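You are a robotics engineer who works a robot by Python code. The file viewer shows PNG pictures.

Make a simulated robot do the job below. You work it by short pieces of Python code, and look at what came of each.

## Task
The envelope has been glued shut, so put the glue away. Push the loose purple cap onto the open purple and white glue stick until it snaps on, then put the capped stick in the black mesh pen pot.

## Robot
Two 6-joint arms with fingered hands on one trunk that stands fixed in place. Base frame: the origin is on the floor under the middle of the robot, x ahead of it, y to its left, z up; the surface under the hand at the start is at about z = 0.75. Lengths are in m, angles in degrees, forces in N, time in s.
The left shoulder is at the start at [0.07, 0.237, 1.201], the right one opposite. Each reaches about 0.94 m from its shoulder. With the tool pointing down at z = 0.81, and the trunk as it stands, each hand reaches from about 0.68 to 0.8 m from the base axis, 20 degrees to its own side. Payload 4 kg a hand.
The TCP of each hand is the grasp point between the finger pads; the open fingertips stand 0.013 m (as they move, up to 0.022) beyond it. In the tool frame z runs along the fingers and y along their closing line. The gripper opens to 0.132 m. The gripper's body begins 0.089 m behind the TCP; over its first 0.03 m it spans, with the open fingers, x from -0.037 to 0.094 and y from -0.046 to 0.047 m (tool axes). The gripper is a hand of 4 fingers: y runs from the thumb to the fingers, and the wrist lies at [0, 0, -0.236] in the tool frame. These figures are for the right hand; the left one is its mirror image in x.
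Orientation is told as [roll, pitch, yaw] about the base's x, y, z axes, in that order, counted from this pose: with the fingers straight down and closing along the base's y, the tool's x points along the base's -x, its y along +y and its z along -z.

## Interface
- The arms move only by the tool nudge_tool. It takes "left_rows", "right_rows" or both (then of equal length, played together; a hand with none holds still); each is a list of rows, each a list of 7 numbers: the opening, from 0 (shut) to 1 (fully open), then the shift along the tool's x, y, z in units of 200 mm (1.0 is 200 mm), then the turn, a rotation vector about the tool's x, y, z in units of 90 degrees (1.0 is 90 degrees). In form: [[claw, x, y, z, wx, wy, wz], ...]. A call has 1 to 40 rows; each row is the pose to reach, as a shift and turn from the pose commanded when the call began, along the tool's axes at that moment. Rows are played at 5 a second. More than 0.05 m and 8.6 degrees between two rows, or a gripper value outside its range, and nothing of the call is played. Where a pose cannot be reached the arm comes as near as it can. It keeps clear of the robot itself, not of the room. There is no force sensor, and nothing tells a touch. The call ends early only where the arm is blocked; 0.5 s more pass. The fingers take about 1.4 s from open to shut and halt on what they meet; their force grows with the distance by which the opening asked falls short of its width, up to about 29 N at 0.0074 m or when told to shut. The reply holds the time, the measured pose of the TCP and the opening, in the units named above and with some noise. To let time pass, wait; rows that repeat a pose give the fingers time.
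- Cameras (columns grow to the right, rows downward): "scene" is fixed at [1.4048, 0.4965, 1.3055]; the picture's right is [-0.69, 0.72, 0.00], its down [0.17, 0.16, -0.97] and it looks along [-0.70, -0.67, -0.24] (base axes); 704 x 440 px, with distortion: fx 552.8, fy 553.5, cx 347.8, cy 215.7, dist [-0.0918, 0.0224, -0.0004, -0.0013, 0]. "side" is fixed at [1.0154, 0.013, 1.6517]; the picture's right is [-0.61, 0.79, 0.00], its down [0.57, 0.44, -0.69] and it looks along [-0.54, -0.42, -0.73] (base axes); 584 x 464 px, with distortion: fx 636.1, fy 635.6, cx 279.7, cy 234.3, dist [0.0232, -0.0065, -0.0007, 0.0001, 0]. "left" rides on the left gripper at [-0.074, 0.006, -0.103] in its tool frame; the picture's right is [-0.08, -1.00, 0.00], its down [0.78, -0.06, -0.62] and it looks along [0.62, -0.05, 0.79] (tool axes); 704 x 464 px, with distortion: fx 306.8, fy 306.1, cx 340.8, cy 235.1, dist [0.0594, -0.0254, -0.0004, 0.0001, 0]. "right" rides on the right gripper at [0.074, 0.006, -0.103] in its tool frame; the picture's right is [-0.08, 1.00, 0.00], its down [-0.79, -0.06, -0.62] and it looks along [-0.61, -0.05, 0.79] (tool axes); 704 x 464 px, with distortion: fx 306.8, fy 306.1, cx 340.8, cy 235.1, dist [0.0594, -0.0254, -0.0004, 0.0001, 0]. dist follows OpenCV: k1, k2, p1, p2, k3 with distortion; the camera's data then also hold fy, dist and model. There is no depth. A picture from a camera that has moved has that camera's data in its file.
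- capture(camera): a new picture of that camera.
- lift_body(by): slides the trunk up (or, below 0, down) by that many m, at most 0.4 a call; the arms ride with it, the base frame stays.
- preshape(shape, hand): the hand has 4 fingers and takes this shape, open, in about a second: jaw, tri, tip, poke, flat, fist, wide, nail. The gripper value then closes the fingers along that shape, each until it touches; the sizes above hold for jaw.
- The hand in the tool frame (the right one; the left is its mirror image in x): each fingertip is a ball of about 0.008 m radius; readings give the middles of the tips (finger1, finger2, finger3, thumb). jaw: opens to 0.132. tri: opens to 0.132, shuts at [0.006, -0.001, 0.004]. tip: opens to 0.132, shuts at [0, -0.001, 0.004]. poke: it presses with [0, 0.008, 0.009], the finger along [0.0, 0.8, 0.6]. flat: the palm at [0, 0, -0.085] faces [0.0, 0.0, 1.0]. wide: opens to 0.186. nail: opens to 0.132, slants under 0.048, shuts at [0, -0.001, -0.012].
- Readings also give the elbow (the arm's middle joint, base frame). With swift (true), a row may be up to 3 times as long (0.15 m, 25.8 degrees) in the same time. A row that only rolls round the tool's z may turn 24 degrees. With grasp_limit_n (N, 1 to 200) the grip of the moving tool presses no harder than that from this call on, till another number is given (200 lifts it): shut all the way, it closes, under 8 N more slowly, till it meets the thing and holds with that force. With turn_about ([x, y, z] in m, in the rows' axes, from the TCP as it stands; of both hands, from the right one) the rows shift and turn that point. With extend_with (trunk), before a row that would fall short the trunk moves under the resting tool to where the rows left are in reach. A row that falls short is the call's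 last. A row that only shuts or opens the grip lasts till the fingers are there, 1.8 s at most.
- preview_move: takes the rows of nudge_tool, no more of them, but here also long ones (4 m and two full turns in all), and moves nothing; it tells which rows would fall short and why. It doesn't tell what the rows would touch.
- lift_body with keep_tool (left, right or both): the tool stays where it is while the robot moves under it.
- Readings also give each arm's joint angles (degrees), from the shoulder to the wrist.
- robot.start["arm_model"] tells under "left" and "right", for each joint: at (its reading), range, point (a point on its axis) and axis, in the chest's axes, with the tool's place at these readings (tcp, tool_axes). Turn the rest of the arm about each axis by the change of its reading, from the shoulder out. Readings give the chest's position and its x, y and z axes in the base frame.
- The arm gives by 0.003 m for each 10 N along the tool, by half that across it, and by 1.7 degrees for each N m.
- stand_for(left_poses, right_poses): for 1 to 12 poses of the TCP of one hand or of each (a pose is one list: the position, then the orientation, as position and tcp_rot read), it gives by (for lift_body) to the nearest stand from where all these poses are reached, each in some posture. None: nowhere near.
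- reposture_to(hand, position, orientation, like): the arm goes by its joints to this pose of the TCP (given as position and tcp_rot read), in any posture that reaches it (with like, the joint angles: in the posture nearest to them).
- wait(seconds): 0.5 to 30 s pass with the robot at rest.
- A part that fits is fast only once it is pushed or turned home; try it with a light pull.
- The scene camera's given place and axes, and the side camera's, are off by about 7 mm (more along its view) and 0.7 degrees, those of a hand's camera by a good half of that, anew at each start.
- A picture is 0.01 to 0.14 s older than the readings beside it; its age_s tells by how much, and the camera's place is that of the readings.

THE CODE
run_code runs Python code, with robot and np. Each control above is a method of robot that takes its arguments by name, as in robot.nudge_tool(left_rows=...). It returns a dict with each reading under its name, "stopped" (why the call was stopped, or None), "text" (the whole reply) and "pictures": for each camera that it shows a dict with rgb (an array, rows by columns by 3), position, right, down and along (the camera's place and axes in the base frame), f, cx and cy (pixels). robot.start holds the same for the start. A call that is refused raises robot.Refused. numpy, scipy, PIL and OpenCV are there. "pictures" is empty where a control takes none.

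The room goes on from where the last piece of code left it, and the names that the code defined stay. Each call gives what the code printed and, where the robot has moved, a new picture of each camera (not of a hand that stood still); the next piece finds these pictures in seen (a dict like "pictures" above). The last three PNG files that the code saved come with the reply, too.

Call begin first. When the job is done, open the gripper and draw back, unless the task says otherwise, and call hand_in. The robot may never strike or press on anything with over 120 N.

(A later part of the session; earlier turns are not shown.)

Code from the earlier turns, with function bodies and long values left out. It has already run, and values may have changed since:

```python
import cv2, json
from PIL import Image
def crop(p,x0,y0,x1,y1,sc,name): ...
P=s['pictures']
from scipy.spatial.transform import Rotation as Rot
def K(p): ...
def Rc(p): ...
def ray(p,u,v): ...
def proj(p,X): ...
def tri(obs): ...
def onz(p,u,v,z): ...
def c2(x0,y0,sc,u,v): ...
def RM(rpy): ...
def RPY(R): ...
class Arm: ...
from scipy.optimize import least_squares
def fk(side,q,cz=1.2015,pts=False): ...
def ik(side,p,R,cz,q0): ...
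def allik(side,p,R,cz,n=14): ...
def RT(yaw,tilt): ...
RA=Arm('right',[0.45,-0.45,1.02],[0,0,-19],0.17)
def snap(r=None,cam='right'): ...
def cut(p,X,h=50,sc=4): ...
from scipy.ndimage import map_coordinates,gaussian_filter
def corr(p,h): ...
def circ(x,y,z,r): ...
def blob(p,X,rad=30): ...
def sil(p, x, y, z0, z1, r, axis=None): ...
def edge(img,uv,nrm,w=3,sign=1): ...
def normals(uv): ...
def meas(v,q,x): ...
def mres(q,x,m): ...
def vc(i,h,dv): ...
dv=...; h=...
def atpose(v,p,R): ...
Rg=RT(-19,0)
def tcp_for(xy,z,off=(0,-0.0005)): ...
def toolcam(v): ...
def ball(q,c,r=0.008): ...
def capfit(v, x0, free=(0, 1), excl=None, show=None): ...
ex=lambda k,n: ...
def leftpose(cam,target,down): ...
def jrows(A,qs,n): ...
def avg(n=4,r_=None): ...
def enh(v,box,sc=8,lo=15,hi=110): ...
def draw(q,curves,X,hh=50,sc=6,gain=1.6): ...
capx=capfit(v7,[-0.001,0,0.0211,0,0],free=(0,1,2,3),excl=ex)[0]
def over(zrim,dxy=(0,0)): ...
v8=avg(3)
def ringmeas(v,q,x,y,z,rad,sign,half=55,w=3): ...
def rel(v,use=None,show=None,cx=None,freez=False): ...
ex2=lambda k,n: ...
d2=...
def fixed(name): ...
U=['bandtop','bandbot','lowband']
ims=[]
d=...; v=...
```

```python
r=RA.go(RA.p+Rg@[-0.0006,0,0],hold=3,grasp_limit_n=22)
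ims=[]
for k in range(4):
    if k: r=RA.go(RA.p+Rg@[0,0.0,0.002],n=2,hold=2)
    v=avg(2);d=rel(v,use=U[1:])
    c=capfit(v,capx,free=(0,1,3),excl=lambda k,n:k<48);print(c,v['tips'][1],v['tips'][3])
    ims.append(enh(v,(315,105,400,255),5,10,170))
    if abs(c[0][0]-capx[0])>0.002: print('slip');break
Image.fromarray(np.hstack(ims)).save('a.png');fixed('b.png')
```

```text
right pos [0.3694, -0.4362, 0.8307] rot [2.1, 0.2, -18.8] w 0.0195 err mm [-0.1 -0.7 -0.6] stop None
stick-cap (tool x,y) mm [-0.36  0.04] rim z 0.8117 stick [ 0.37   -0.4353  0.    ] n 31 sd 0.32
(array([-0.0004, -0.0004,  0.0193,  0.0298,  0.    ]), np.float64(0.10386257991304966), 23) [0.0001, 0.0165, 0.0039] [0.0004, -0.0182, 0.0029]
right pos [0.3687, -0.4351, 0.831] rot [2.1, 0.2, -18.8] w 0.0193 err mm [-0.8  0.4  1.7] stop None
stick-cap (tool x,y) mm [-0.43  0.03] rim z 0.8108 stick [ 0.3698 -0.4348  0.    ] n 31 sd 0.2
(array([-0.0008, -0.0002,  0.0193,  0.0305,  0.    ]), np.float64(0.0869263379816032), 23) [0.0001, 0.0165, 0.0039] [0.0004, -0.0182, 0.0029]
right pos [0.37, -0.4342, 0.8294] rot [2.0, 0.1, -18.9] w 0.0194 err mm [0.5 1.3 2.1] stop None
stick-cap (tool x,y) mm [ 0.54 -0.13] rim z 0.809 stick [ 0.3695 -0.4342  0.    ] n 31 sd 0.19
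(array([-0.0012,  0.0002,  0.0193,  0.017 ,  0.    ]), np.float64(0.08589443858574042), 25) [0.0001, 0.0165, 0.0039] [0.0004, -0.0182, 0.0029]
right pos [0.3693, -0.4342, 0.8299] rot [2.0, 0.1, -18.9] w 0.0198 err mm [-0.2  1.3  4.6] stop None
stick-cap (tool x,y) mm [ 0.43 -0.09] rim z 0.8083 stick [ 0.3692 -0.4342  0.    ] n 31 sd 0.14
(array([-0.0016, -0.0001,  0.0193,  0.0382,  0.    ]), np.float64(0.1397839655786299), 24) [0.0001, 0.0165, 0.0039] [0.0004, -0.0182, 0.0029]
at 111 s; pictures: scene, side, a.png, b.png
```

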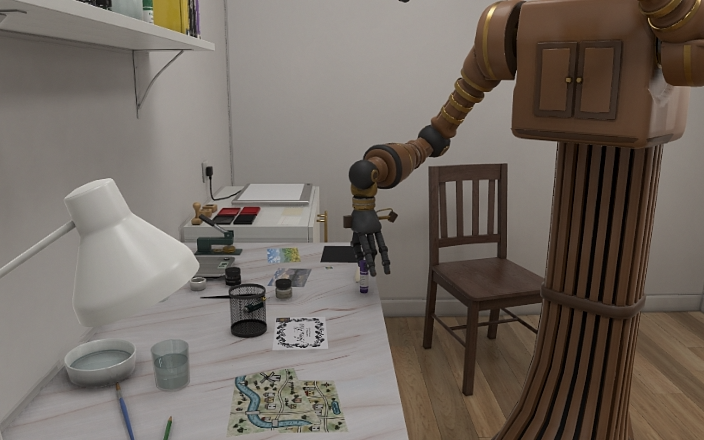

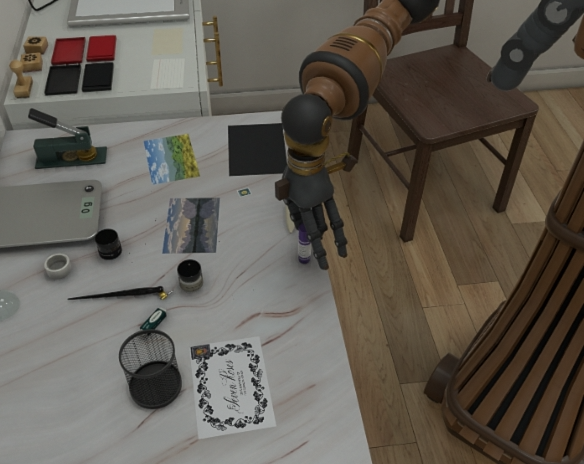

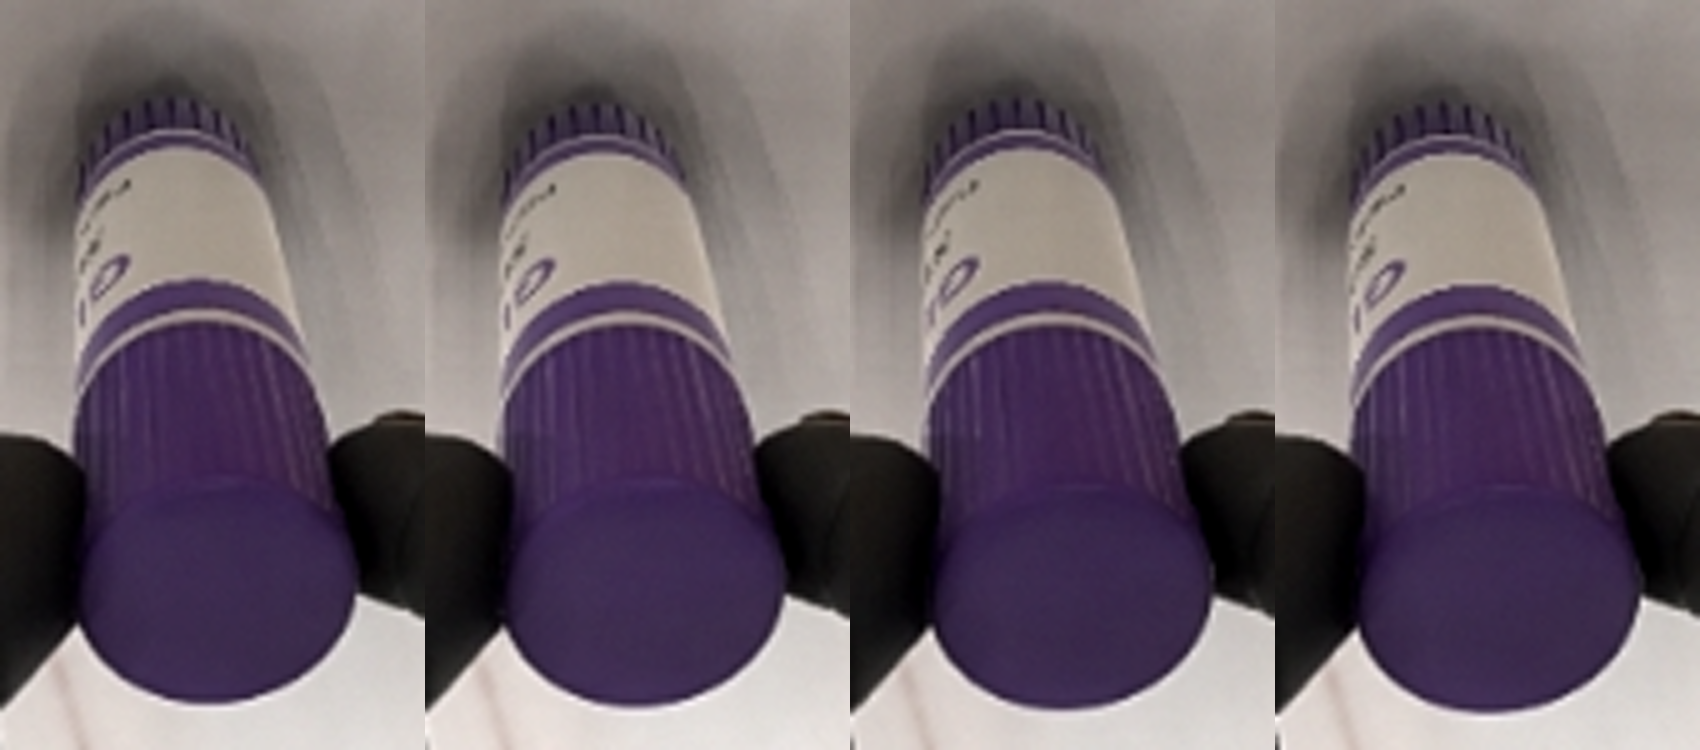

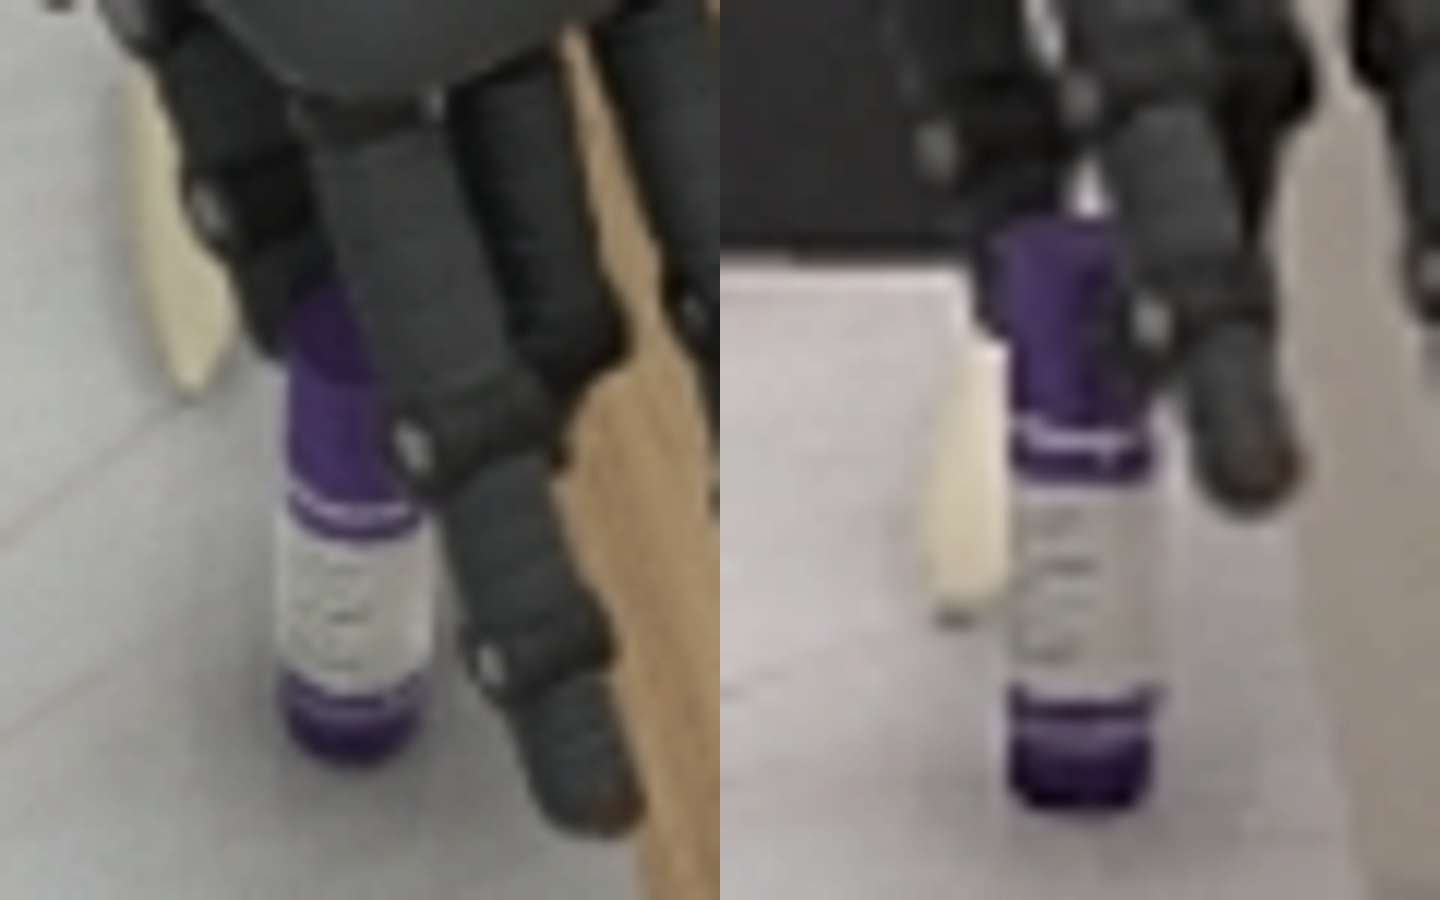

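```python
def seam(v):
    G=np.array(v['rgb'],float)[...,1];pr=G[150:185,349:356].mean(1)
    t=np.arange(0,34,.05);p=map_coordinates(pr,[t],order=3);g=np.gradient(p)
    i0=np.argmin(g[:int(16/.05)]);j=i0+40;i1=j+np.argmax(g[j:]);i2=i1+np.argmin(g[i1:])
    return np.round([150+t[i0],150+t[i1],150+t[i2],t[i2]-t[i0],(p[i1-40:i2+40]-p[i1-50]).sum()*.05],2)
print(seam(v))
ims=[enh(v,(315,105,400,255),5,10,170)]
for k in range(3):
    r=RA.go(RA.p+Rg@[0.0003 if k==0 else 0,0.0,0.002],n=2,hold=2,grasp_limit_n=29)
    v=avg(2);d=rel(v,use=U[1:])
    c=capfit(v,c[0],free=(0,1,3),excl=lambda k,n:k<48);print(c,v['tips'][1],v['tips'][3],seam(v))
    ims.append(enh(v,(315,105,400,255),5,10,170))
    if abs(c[0][0]-capx[0])>0.003: print('slip');break
Image.fromarray(np.hstack(ims)).save('a.png');fixed('b.png')
```

```text
[161.6  168.   170.1    8.5   89.85]
right pos [0.3702, -0.4349, 0.8288] rot [2.0, -0.1, -18.7] w 0.0199 err mm [1.  0.5 5.5] stop None
stick-cap (tool x,y) mm [ 0.7 -0. ] rim z 0.8067 stick [ 0.3693 -0.4343  0.    ] n 31 sd 0.2
(array([-0.0022,  0.0002,  0.0193,  0.0436,  0.    ]), np.float64(0.19669665652850446), 24) [0.0001, 0.0165, 0.0039] [0.0008, -0.0175, 0.0016] [162.5  168.65 170.8    8.3  112.2 ]
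right pos [0.3705, -0.4346, 0.8283] rot [2.0, -0.2, -18.7] w 0.0203 err mm [1.3 0.8 7. ] stop None
stick-cap (tool x,y) mm [ 1.12 -0.12] rim z 0.8055 stick [ 0.3691 -0.4341  0.    ] n 31 sd 0.29
(array([-0.0025,  0.0006,  0.0193,  0.0317,  0.    ]), np.float64(0.24869273087973248), 25) [0.0001, 0.0165, 0.0039] [0.0008, -0.0175, 0.0016] [162.6  169.2  171.35   8.75 105.92]
right pos [0.3709, -0.4349, 0.8277] rot [2.0, -0.2, -18.6] w 0.0203 err mm [1.7 0.5 8.4] stop None
stick-cap (tool x,y) mm [1.77 0.11] rim z 0.8042 stick [ 0.3687 -0.4339  0.    ] n 31 sd 0.28
(array([-0.0029,  0.0009,  0.0193,  0.0415,  0.    ]), np.float64(0.28993994203741214), 24) [-0.0002, 0.0178, 0.0044] [0.0003, -0.0166, 0.0022] [162.7  169.45 171.55   8.85 120.99]
at 115 s; pictures: scene, side, a.png, b.png
```

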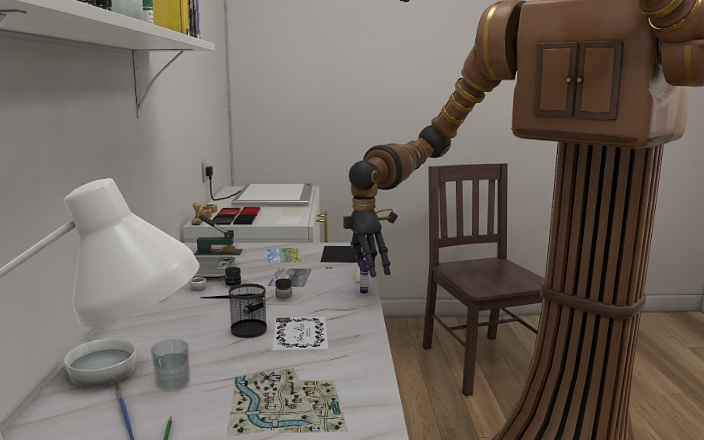

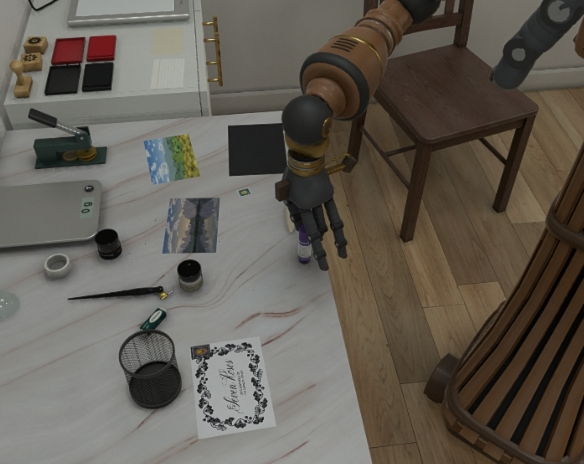

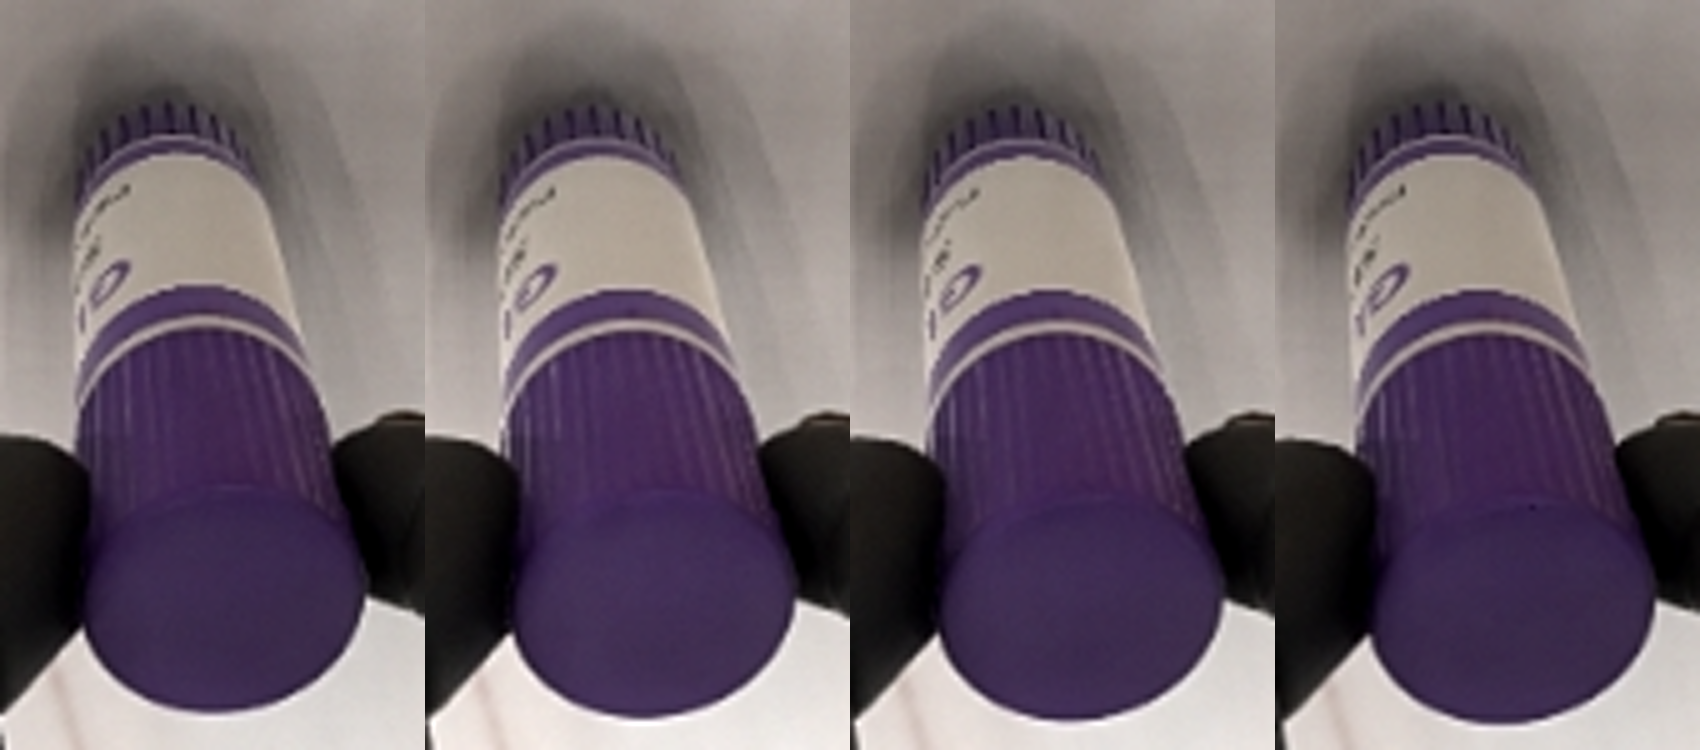

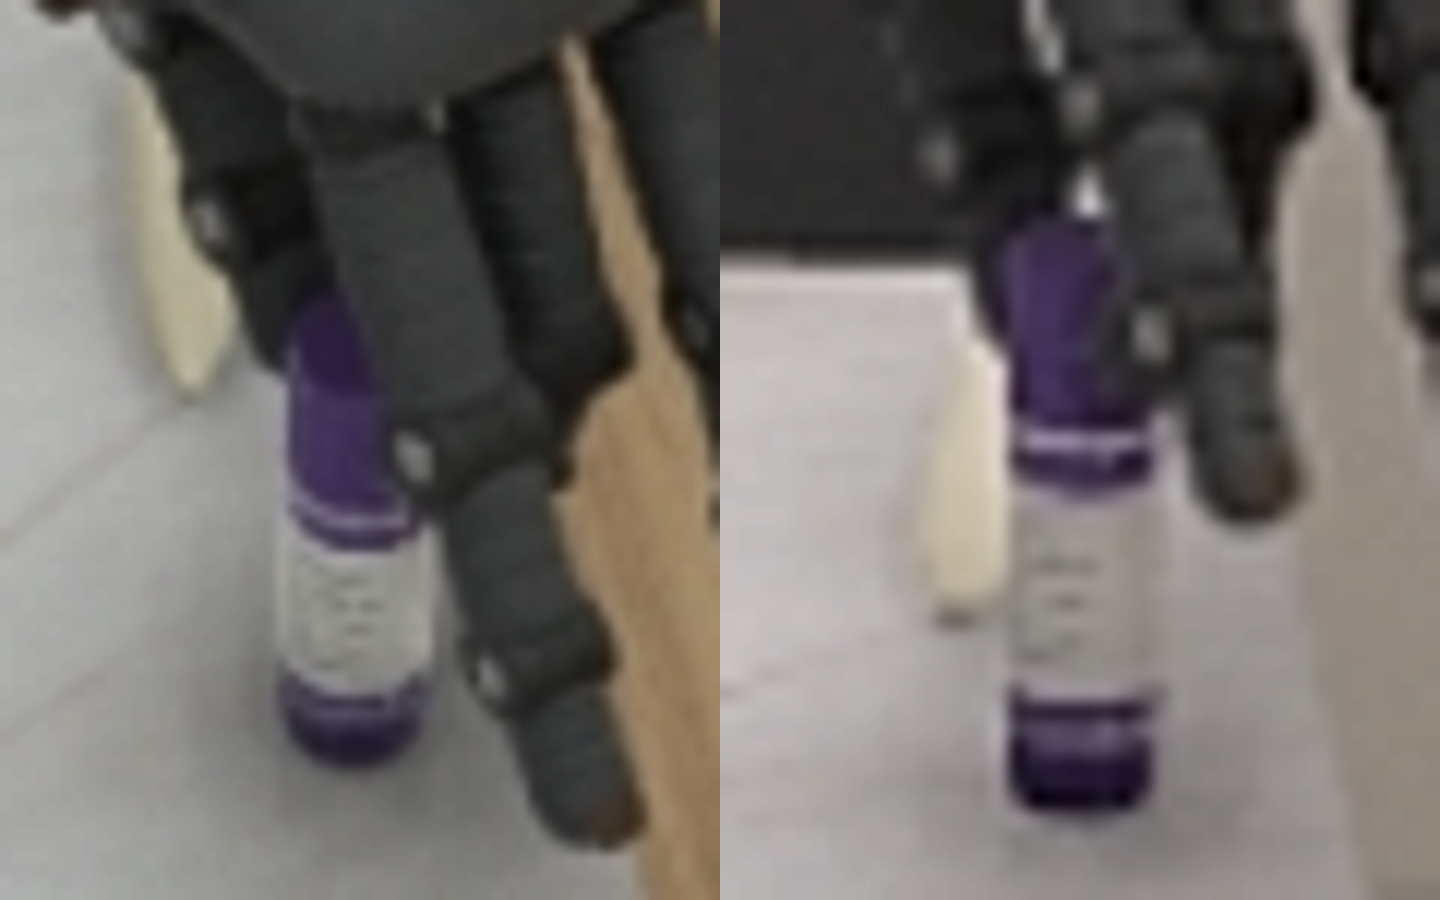

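```python
r=RA.go([RA.p[0],RA.p[1],0.829],step=0.003,hold=2,grasp_limit_n=18);va=avg(2);print(seam(va))
r=RA.go([RA.p[0],RA.p[1],0.835],step=0.002,hold=2);vb=avg(2);print(seam(vb))
ims=[enh(x,(315,105,400,255),6,10,170) for x in (va,vb)]
if abs(seam(vb)[3]-seam(va)[3])<0.8:
    r=RA.go([RA.p[0],RA.p[1],0.841],step=0.002,hold=2);vb=avg(2);print(seam(vb));ims.append(enh(vb,(315,105,400,255),6,10,170))
Image.fromarray(np.hstack(ims)).save('a.png');fixed('b.png')
```

```text
right pos [0.3686, -0.436, 0.83] rot [2.1, 0.2, -18.8] w 0.0204 err mm [-0.6 -0.6  1. ] stop None
[161.6  167.65 170.     8.4  101.01]
right pos [0.3698, -0.4353, 0.8353] rot [2.1, 0.2, -18.8] w 0.02 err mm [0.6 0.1 0.3] stop None
[160.85 167.05 169.35   8.5  111.59]
right pos [0.3684, -0.4355, 0.8407] rot [2.1, 0.3, -18.8] w 0.02 err mm [-0.8 -0.1 -0.3] stop None
[160.85 167.05 169.35   8.5  118.83]
at 121 s; pictures: scene, right, side, a.png, b.png
```

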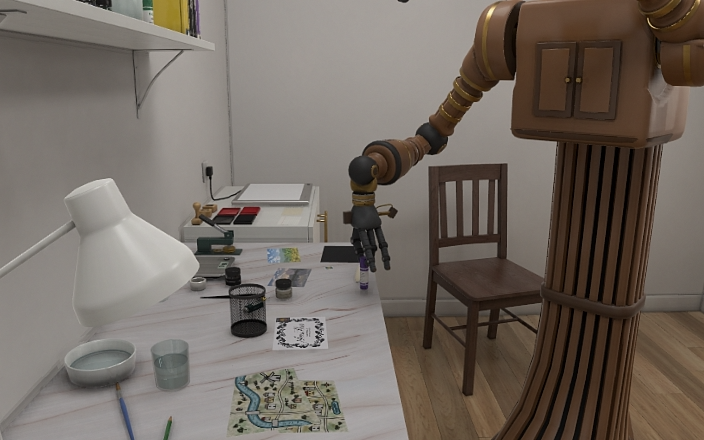

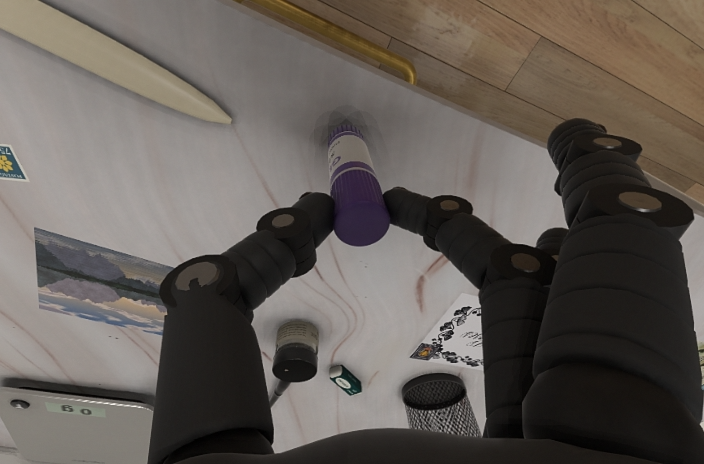

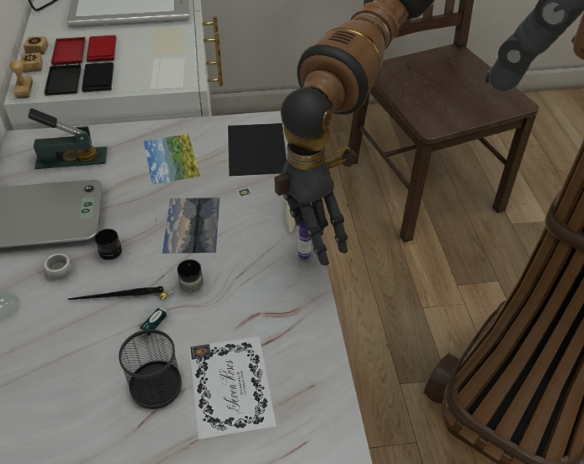

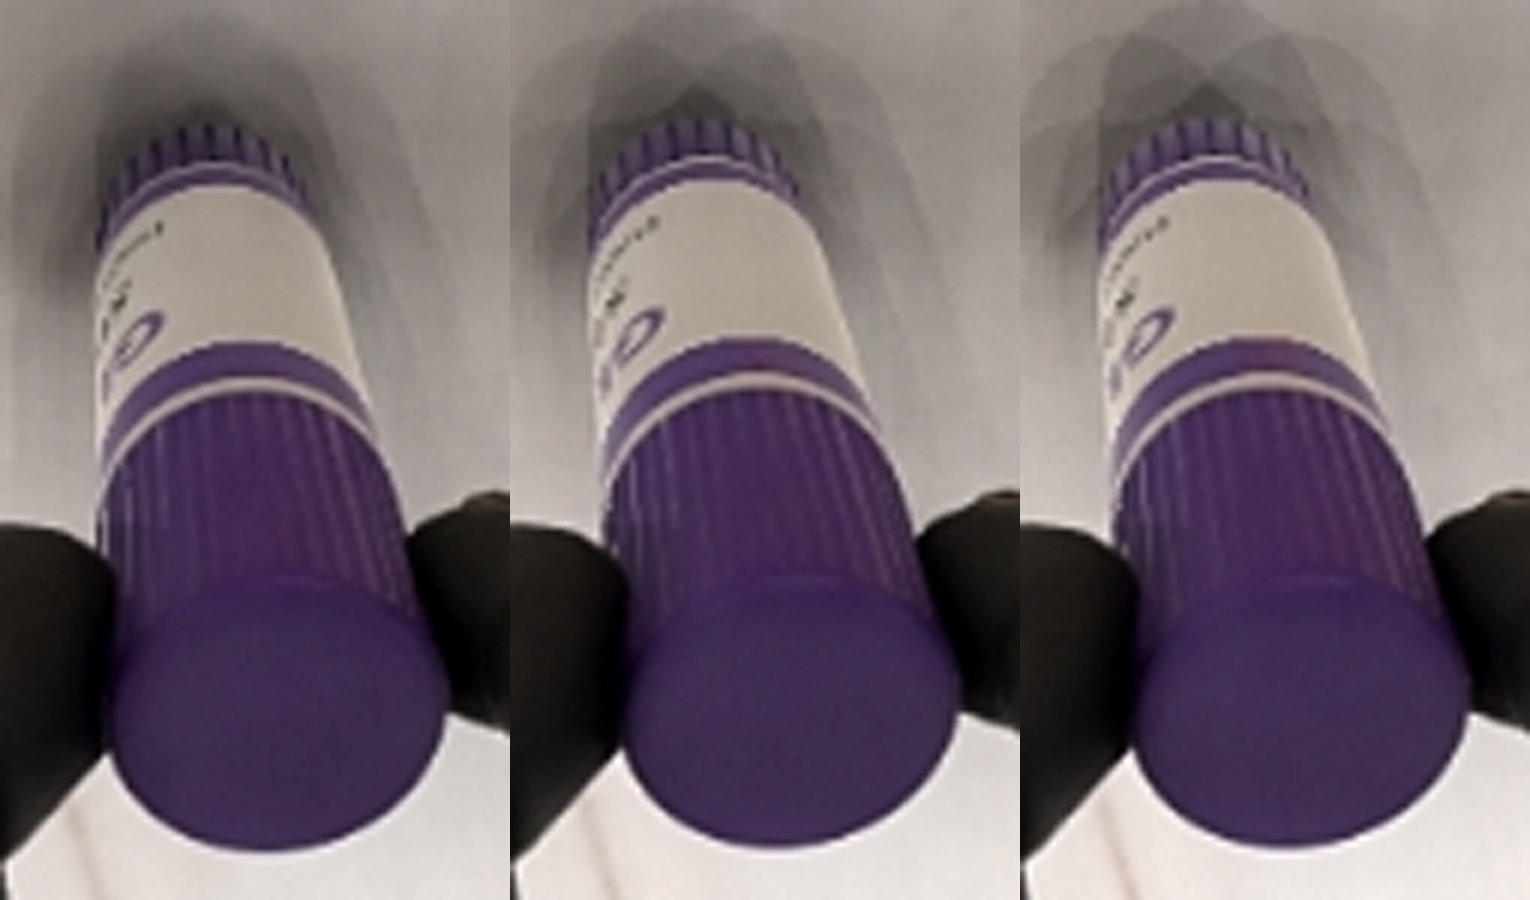

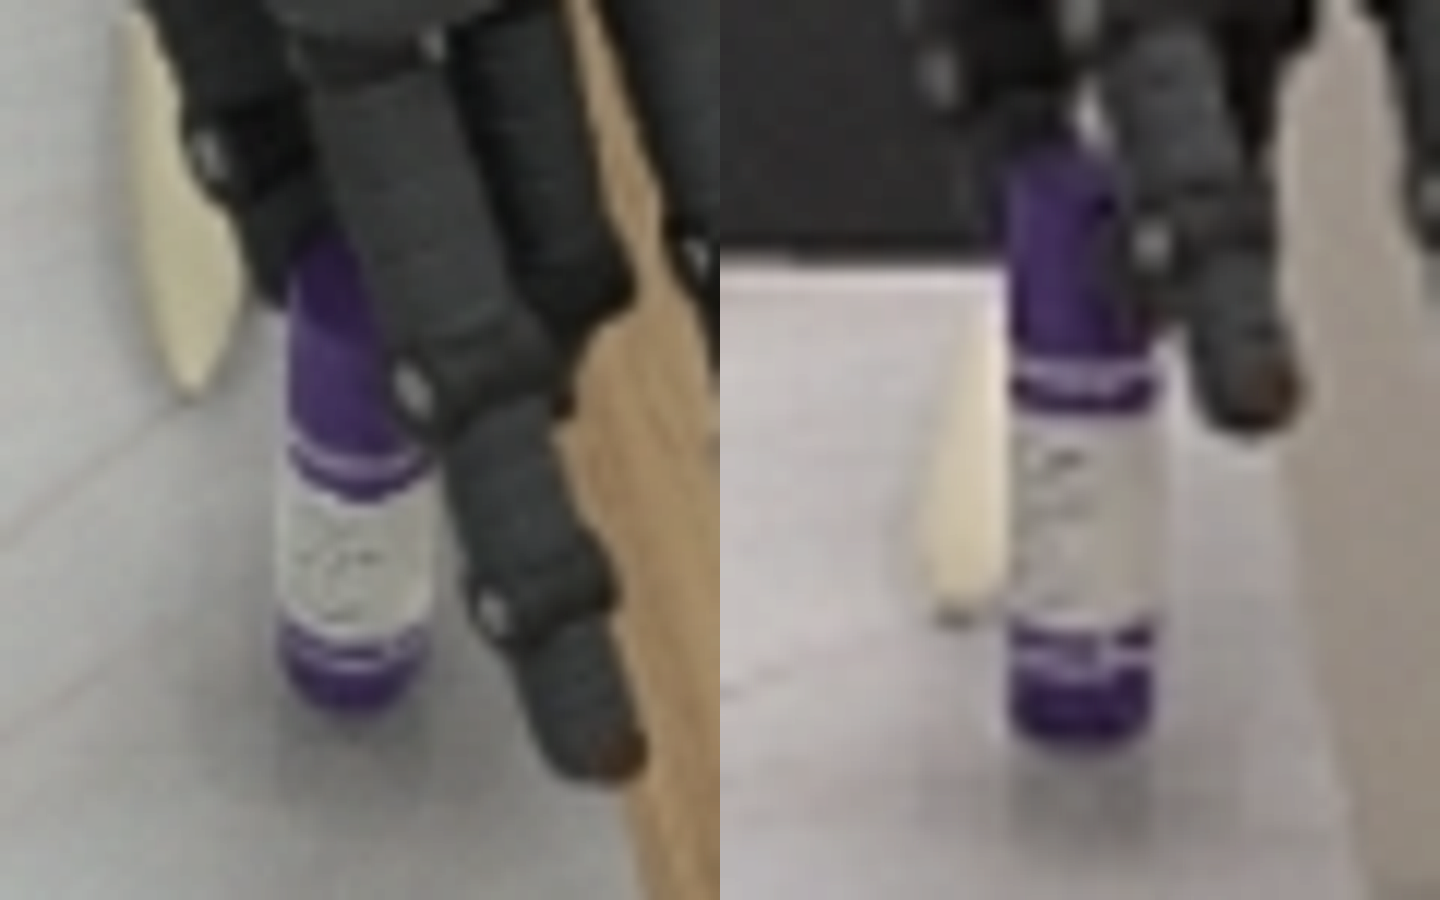

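```python
POT=np.array([0.727,-0.463])
qs=[vc(7,h,dv),vc(8,h,dv),vc(10,h,dv),corr(v8,h),corr(P['right'],h)]
def potims(POT,zt,rt,zb,rb):
    return np.hstack([draw(q,[circ(*POT,zt,rt),circ(*POT,zb,rb)],[*POT,0.80],hh,sc) for q,hh,sc in ((qs[1],60,5),(qs[2],75,4),(qs[4],50,6))])
Image.fromarray(potims(POT,0.845,0.042,0.7515,0.042)).save('a.png')
tq=toolcam(vb)
im=np.clip(np.array(vb['rgb'],float)*2.5,0,255).astype(np.uint8)[150:400,130:600];im=cv2.resize(im,None,fx=3,fy=3,interpolation=cv2.INTER_CUBIC)
for y in np.arange(-0.06,0.061,0.01):
    for z in np.arange(-0.05,0.011,0.01):
        u=(proj(tq,[0,y,z])[0]-[130,150]+.5)*3
        cv2.circle(im,(int(u[0]),int(u[1])),4 if (abs(y)<1e-6 or abs(z)<1e-6) else 3,(255,0,0) if (abs(y)<1e-6 or abs(z)<1e-6) else (0,255,0),-1)
Image.fromarray(im).save('b.png')
```

```text
at 121 s; pictures: a.png, b.png
```

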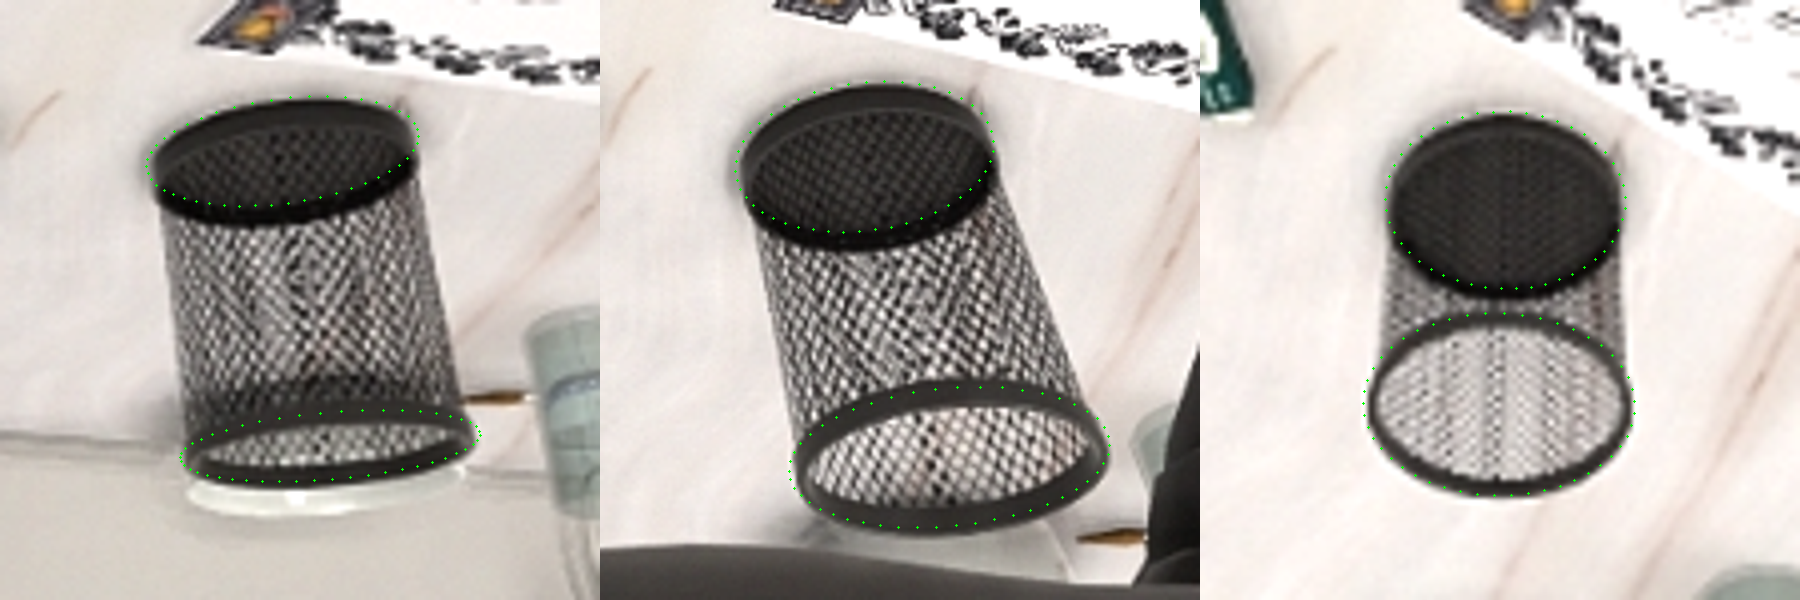

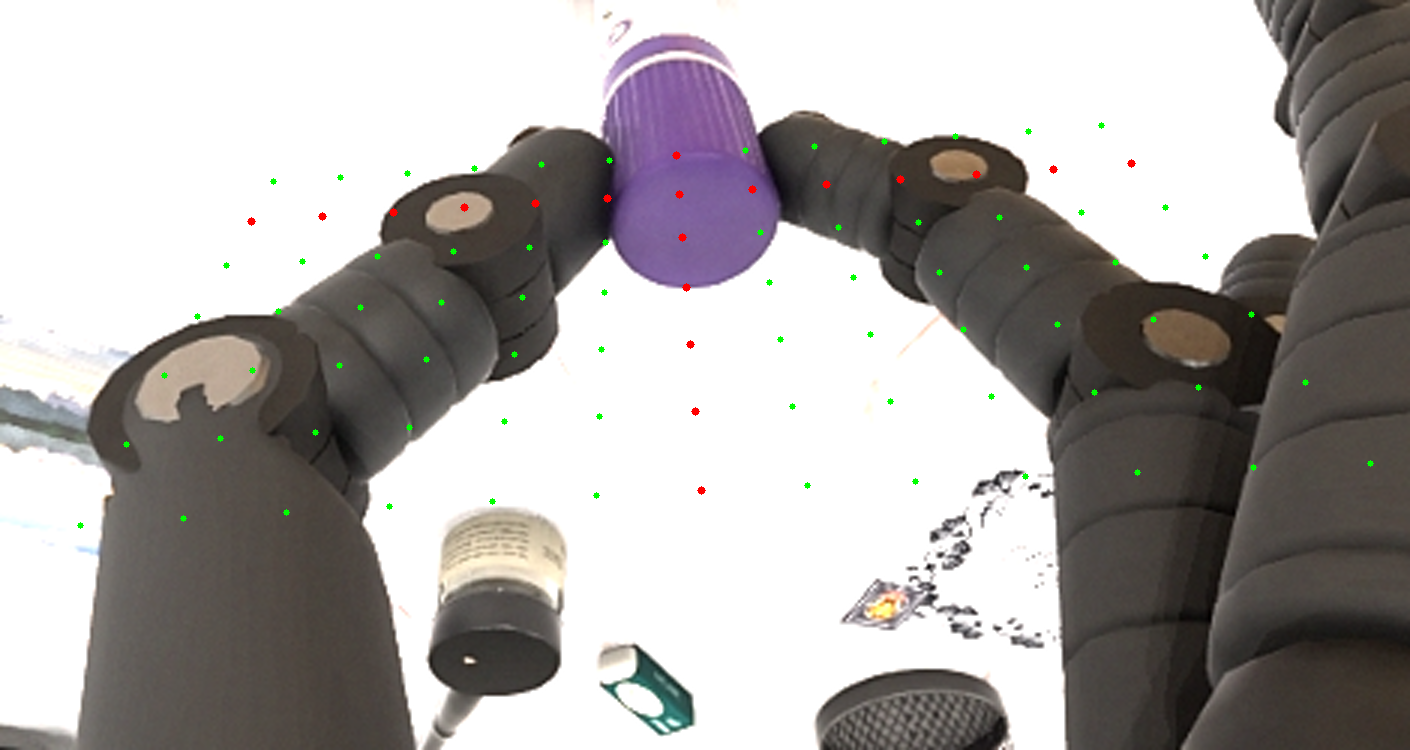

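```python
r=RA.go([RA.p[0],RA.p[1],0.85],step=0.005,hold=0,grasp_limit_n=12)
r=RA.go([0.452,-0.455,0.85],step=0.012,hold=2);v=avg(2);print(seam(v))
r=RA.go([0.452,-0.455,0.834],step=0.004,hold=1)
r=RA.go([0.452,-0.455,0.8295],step=0.0015,hold=2);va=avg(2);print(seam(va))
Image.fromarray(np.hstack([enh(x,(315,105,400,255),6,10,170) for x in (v,va)])).save('a.png')
```

```text
right pos [0.3692, -0.4344, 0.8501] rot [2.1, 0.2, -18.8] w 0.0198 err mm [0.  1.  0.1] stop None
right pos [0.4524, -0.4539, 0.8496] rot [2.0, -0.1, -18.8] w 0.0199 err mm [ 0.4  1.1 -0.4] stop None
[160.6  166.55 168.95   8.35 130.36]
right pos [0.4513, -0.4552, 0.8345] rot [2.0, -0.1, -18.9] w 0.0199 err mm [-0.7 -0.2  0.5] stop None
right pos [0.4526, -0.4552, 0.8305] rot [2.0, -0.2, -18.8] w 0.0198 err mm [ 0.6 -0.2  1. ] stop None
[160.75 166.75 169.3    8.55 123.45]
at 127 s; pictures: scene, right, side, a.png
```

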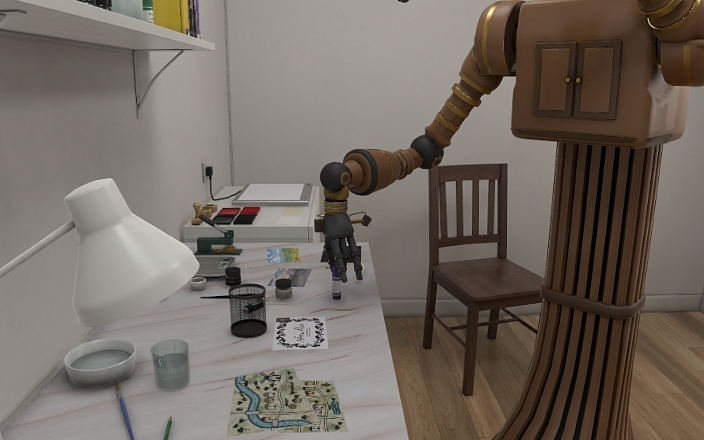

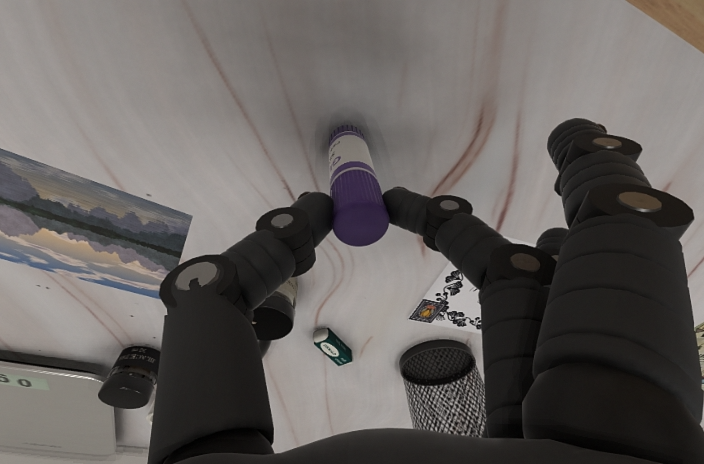

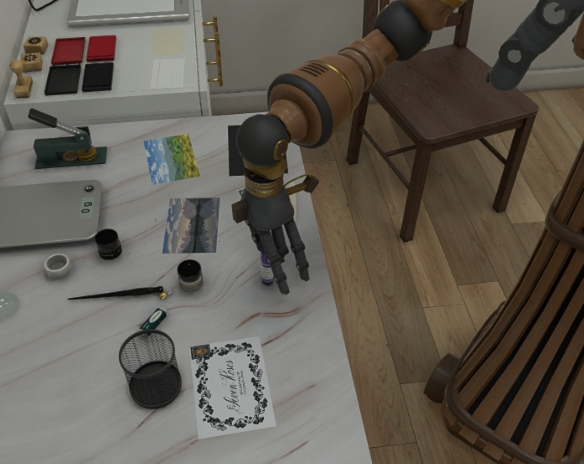

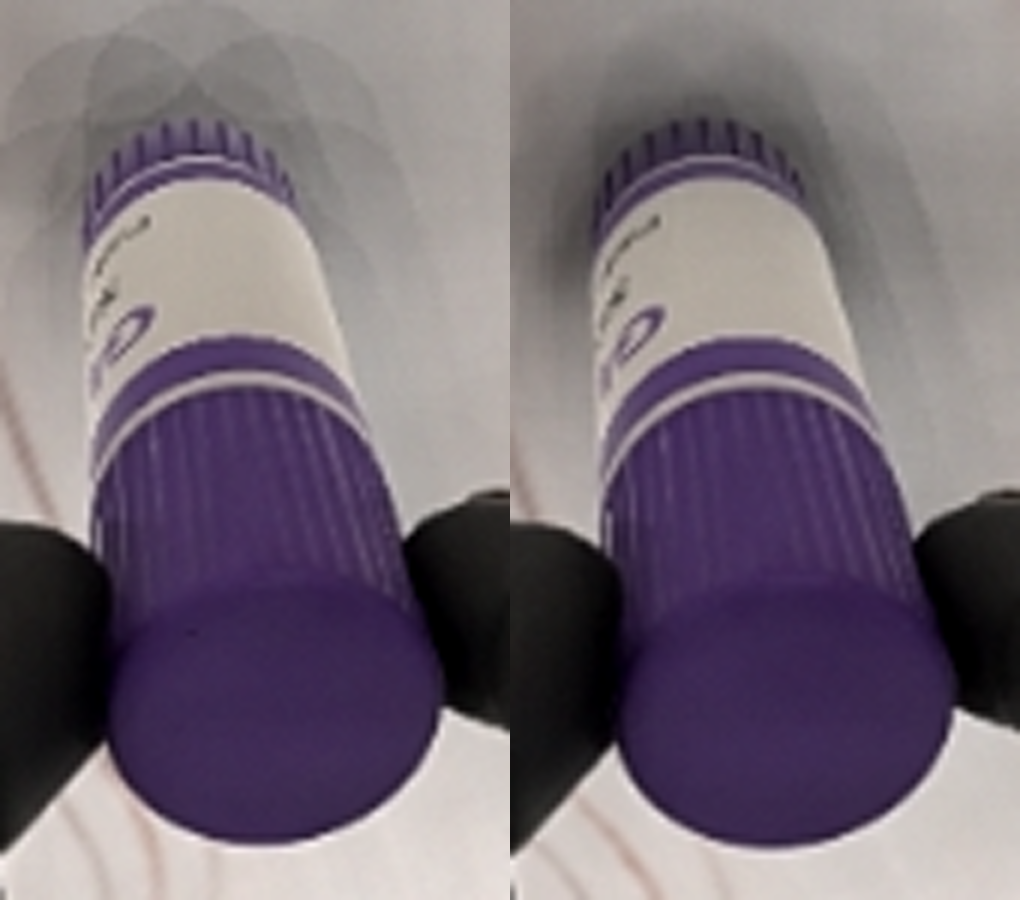

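```python
rows=[[g,0,0,0,0,0,0] for g in (0.15,0.165,0.18,0.2,0.23,0.27,0.33,0.33)]
r=robot.nudge_tool(right_rows=rows,grasp_limit_n=7);RA.g=0.33;print(r['right_grip_width'],r['right_position'],r['right_fingertips'])
v=avg(2)
STK=np.array([0.452,-0.455])
for t in (20,40,50): print(ik('right',np.array([0.45,-0.454,0.84]),RT(-19,t),1.4,[-10,38,0,100,37,-85,-64]))
r=RA.go([0.451,-0.4545,0.842],R=RT(-19,0),step=0.005,hold=0)
r=RA.go([0.451,-0.4545,0.842],R=RT(-19,38),ang=5,hold=3);v9=avg(3)
q=corr(v9,h)
Image.fromarray(np.hstack([enh(v,(315,105,400,255),6,10,170),enh(v9,(295,60,420,285),4,10,170)])).save('a.png')
```

```text
0.0436 [0.4523, -0.4555, 0.8293] [[0.0237, 0.1001, -0.0093], [-0.0003, 0.0297, 0.0055], [-0.0234, 0.102, -0.0119], [-0.0003, -0.0315, 0.0029]]
(array([-13.0769,  36.204 ,   0.    , 101.089 ,  26.0913, -68.0343,
       -62.3784]), np.float64(1.7138962516283216e-11))
(array([-23.822 ,  33.713 ,   0.    , 104.6157,   6.463 , -44.5787,
       -50.3196]), np.float64(1.3523238830025999e-10))
(array([-26.8944,  30.4118,   0.    , 102.852 ,  -9.5335, -33.078 ,
       -40.0561]), np.float64(2.393362647424224e-13))
right pos [0.4499, -0.4558, 0.8413] rot [-0.1, 0.1, -18.8] w 0.0437 err mm [-1.1 -1.3 -0.7] stop None
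right pos [0.4509, -0.4561, 0.8412] rot [0.1, -37.9, -19.1] w 0.0437 err mm [-0.1 -1.6 -0.8] stop None
at 134 s; pictures: scene, right, side, a.png
```

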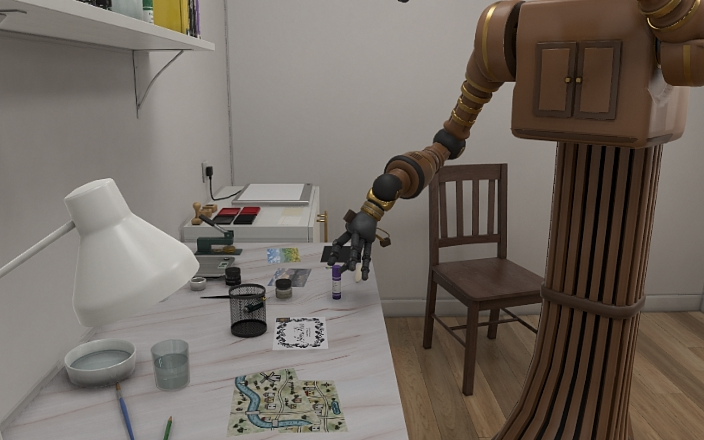

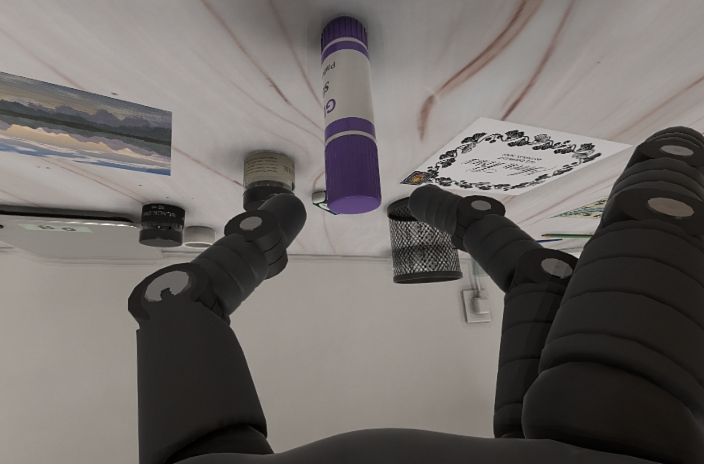

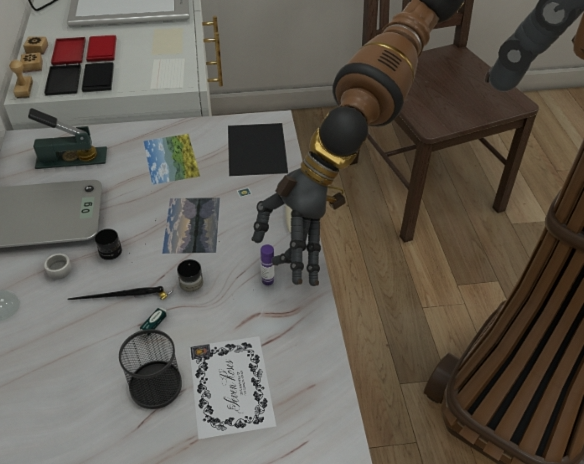

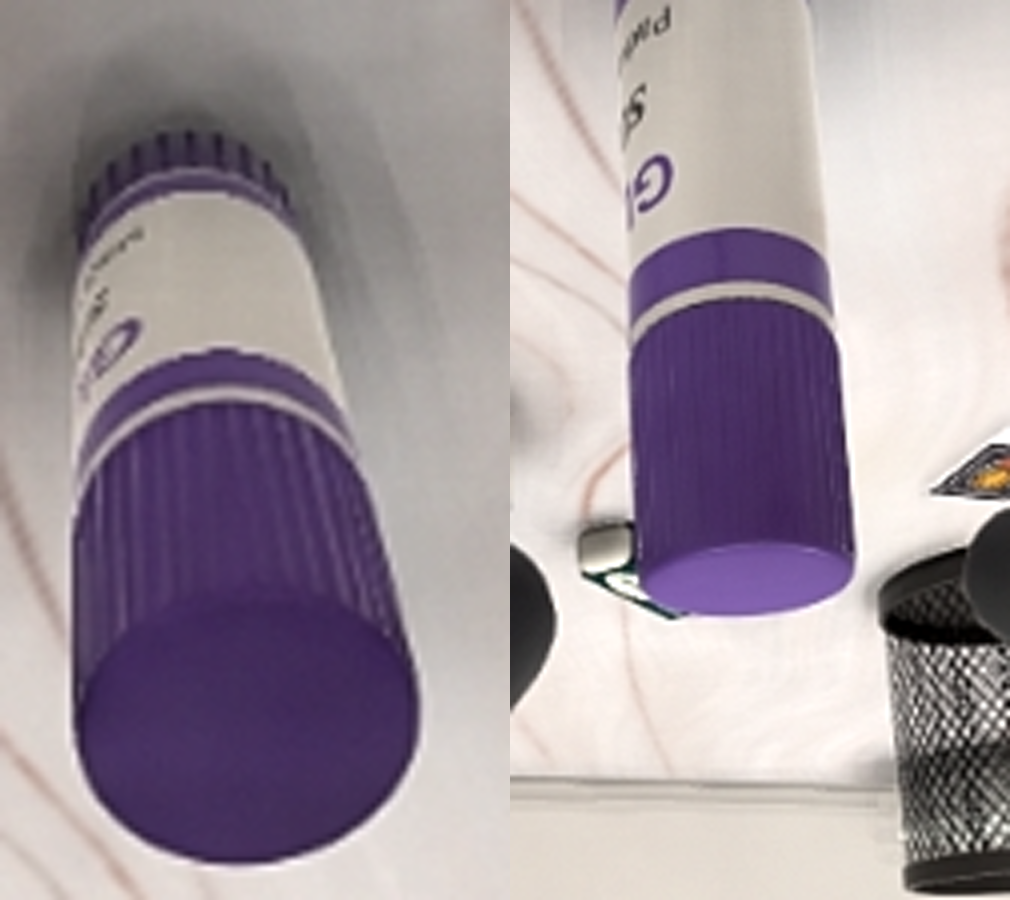

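```python
def meanpose(v): return (v['cp']+v['tp'])/2,Rot.from_matrix([v['cR'],v['tR']]).mean().as_matrix()
def wfit(vs,x0,free=(0,1,2),show=None):
    # standing capped stick: x,y,z of the cap's top; uses cap outline and band rings
    x=np.array(x0,float);Q=[corr(atpose(v,*meanpose(v)),h) for v in vs]
    for it in range(3):
        ms=[]
        for v,q in zip(vs,Q):
            G=gaussian_filter(np.array(v['rgb'],float)[...,1],0.5)
            hull,uv=sil(q,x[0],x[1],x[2]-0.0255,x[2],0.01125);n=np.r_[normals(uv[:48]),normals(uv[48:])]
            for k in hull:
                e,g,ok=edge(G,uv[k],n[k],w=5 if it==0 else 2)
                if ok and g>6: ms.append((q,0 if k>=48 else -0.0255,0.01125,k%48,e,n[k]))
            for z in (0.8023,0.7691):
                sg=1 if z>0.8 else -1
                ms+=[(q,z-0.836,0.0112,*m) for m in ringmeas(v,q,x[0],x[1],x[2]+z-0.836,0.0112,sg,w=3 if it==0 else 2)]
        def f(y):
            a=x.copy();a[list(free)]=y
            return [(proj(q,circ(a[0],a[1],a[2]+dz,rad)[k])[0]-e)@n for q,dz,rad,k,e,n in ms]
        s=least_squares(f,x[list(free)],loss='soft_l1',f_scale=.4,x_scale=.001);x[list(free)]=s.x
    if show: Image.fromarray(np.hstack([draw(q,[circ(*x,0.01125),circ(x[0],x[1],x[2]-0.0255,0.01125)],x-[0,0,0.02],80,5) for q in Q])).save(show)
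    return x,round(float(np.median(np.abs(s.fun))),2)
top,sd=wfit([v,v9],[0.4525,-0.456,0.836]);print(top,sd)
Rp=RT(-19,15)
for cz in (1.2,1.25,1.3):
    print(cz,[(np.round(ik('right',np.array(p),Rp,cz,[30,22,0,60,13,-80,-80])[0]),round(ik('right',np.array(p),Rp,cz,[30,22,0,60,13,-80,-80])[1],4)) for p in ([0.58,-0.46,0.96],[0.727,-0.463,0.96],[0.727,-0.463,0.84])])
grip=top-[0,0,0.0045];tipoff=np.array([0.0002,0.0001,0.0042])
r=RA.go(RA.p+[0,0,0.002],R=Rp,ang=5,hold=0)
r=RA.go(grip-Rp@tipoff,R=Rp,g=0.26,step=0.004,hold=3);v=avg(2)
t,sd=wfit([v],top,free=(0,1),show='a.png');p,R=meanpose(v);print(t,sd,R.T@(t-[0,0,0.0045]-p))
```

```text
[ 0.4526 -0.4563  0.8364] 0.51
1.2 [(array([  32.,   40.,    0.,  101.,   38., -115.,  -66.]), np.float64(0.0057)), (array([  57.,   22.,    0.,   61.,   12., -105.,  -84.]), np.float64(0.0)), (array([ 49.,  21.,   0.,  56.,  12., -91., -83.]), np.float64(0.0))]
1.25 [(array([  27.,   38.,    0.,  100.,   34., -111.,  -67.]), np.float64(0.0)), (array([  53.,   22.,    0.,   60.,   12., -100.,  -83.]), np.float64(0.0)), (array([ 47.,  20.,   0.,  51.,  12., -84., -84.]), np.float64(0.0))]
1.3 [(array([  23.,   36.,    0.,   98.,   32., -105.,  -68.]), np.float64(0.0)), (array([ 50.,  21.,   0.,  57.,  13., -94., -83.]), np.float64(0.0)), (array([ 47.,  19.,   0.,  42.,  12., -76., -85.]), np.float64(0.0))]
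right pos [0.4519, -0.454, 0.8441] rot [0.2, -14.8, -19.0] w 0.0437 err mm [0.9 0.5 0.1] stop None
right pos [0.4513, -0.4567, 0.8362] rot [0.2, -14.9, -19.0] w 0.0337 err mm [-0.4 -0.6  0.2] stop None
[ 0.4523 -0.4563  0.8364] 0.3 [0.0004 0.0004 0.0043]
at 137 s; pictures: scene, right, side, a.png
```

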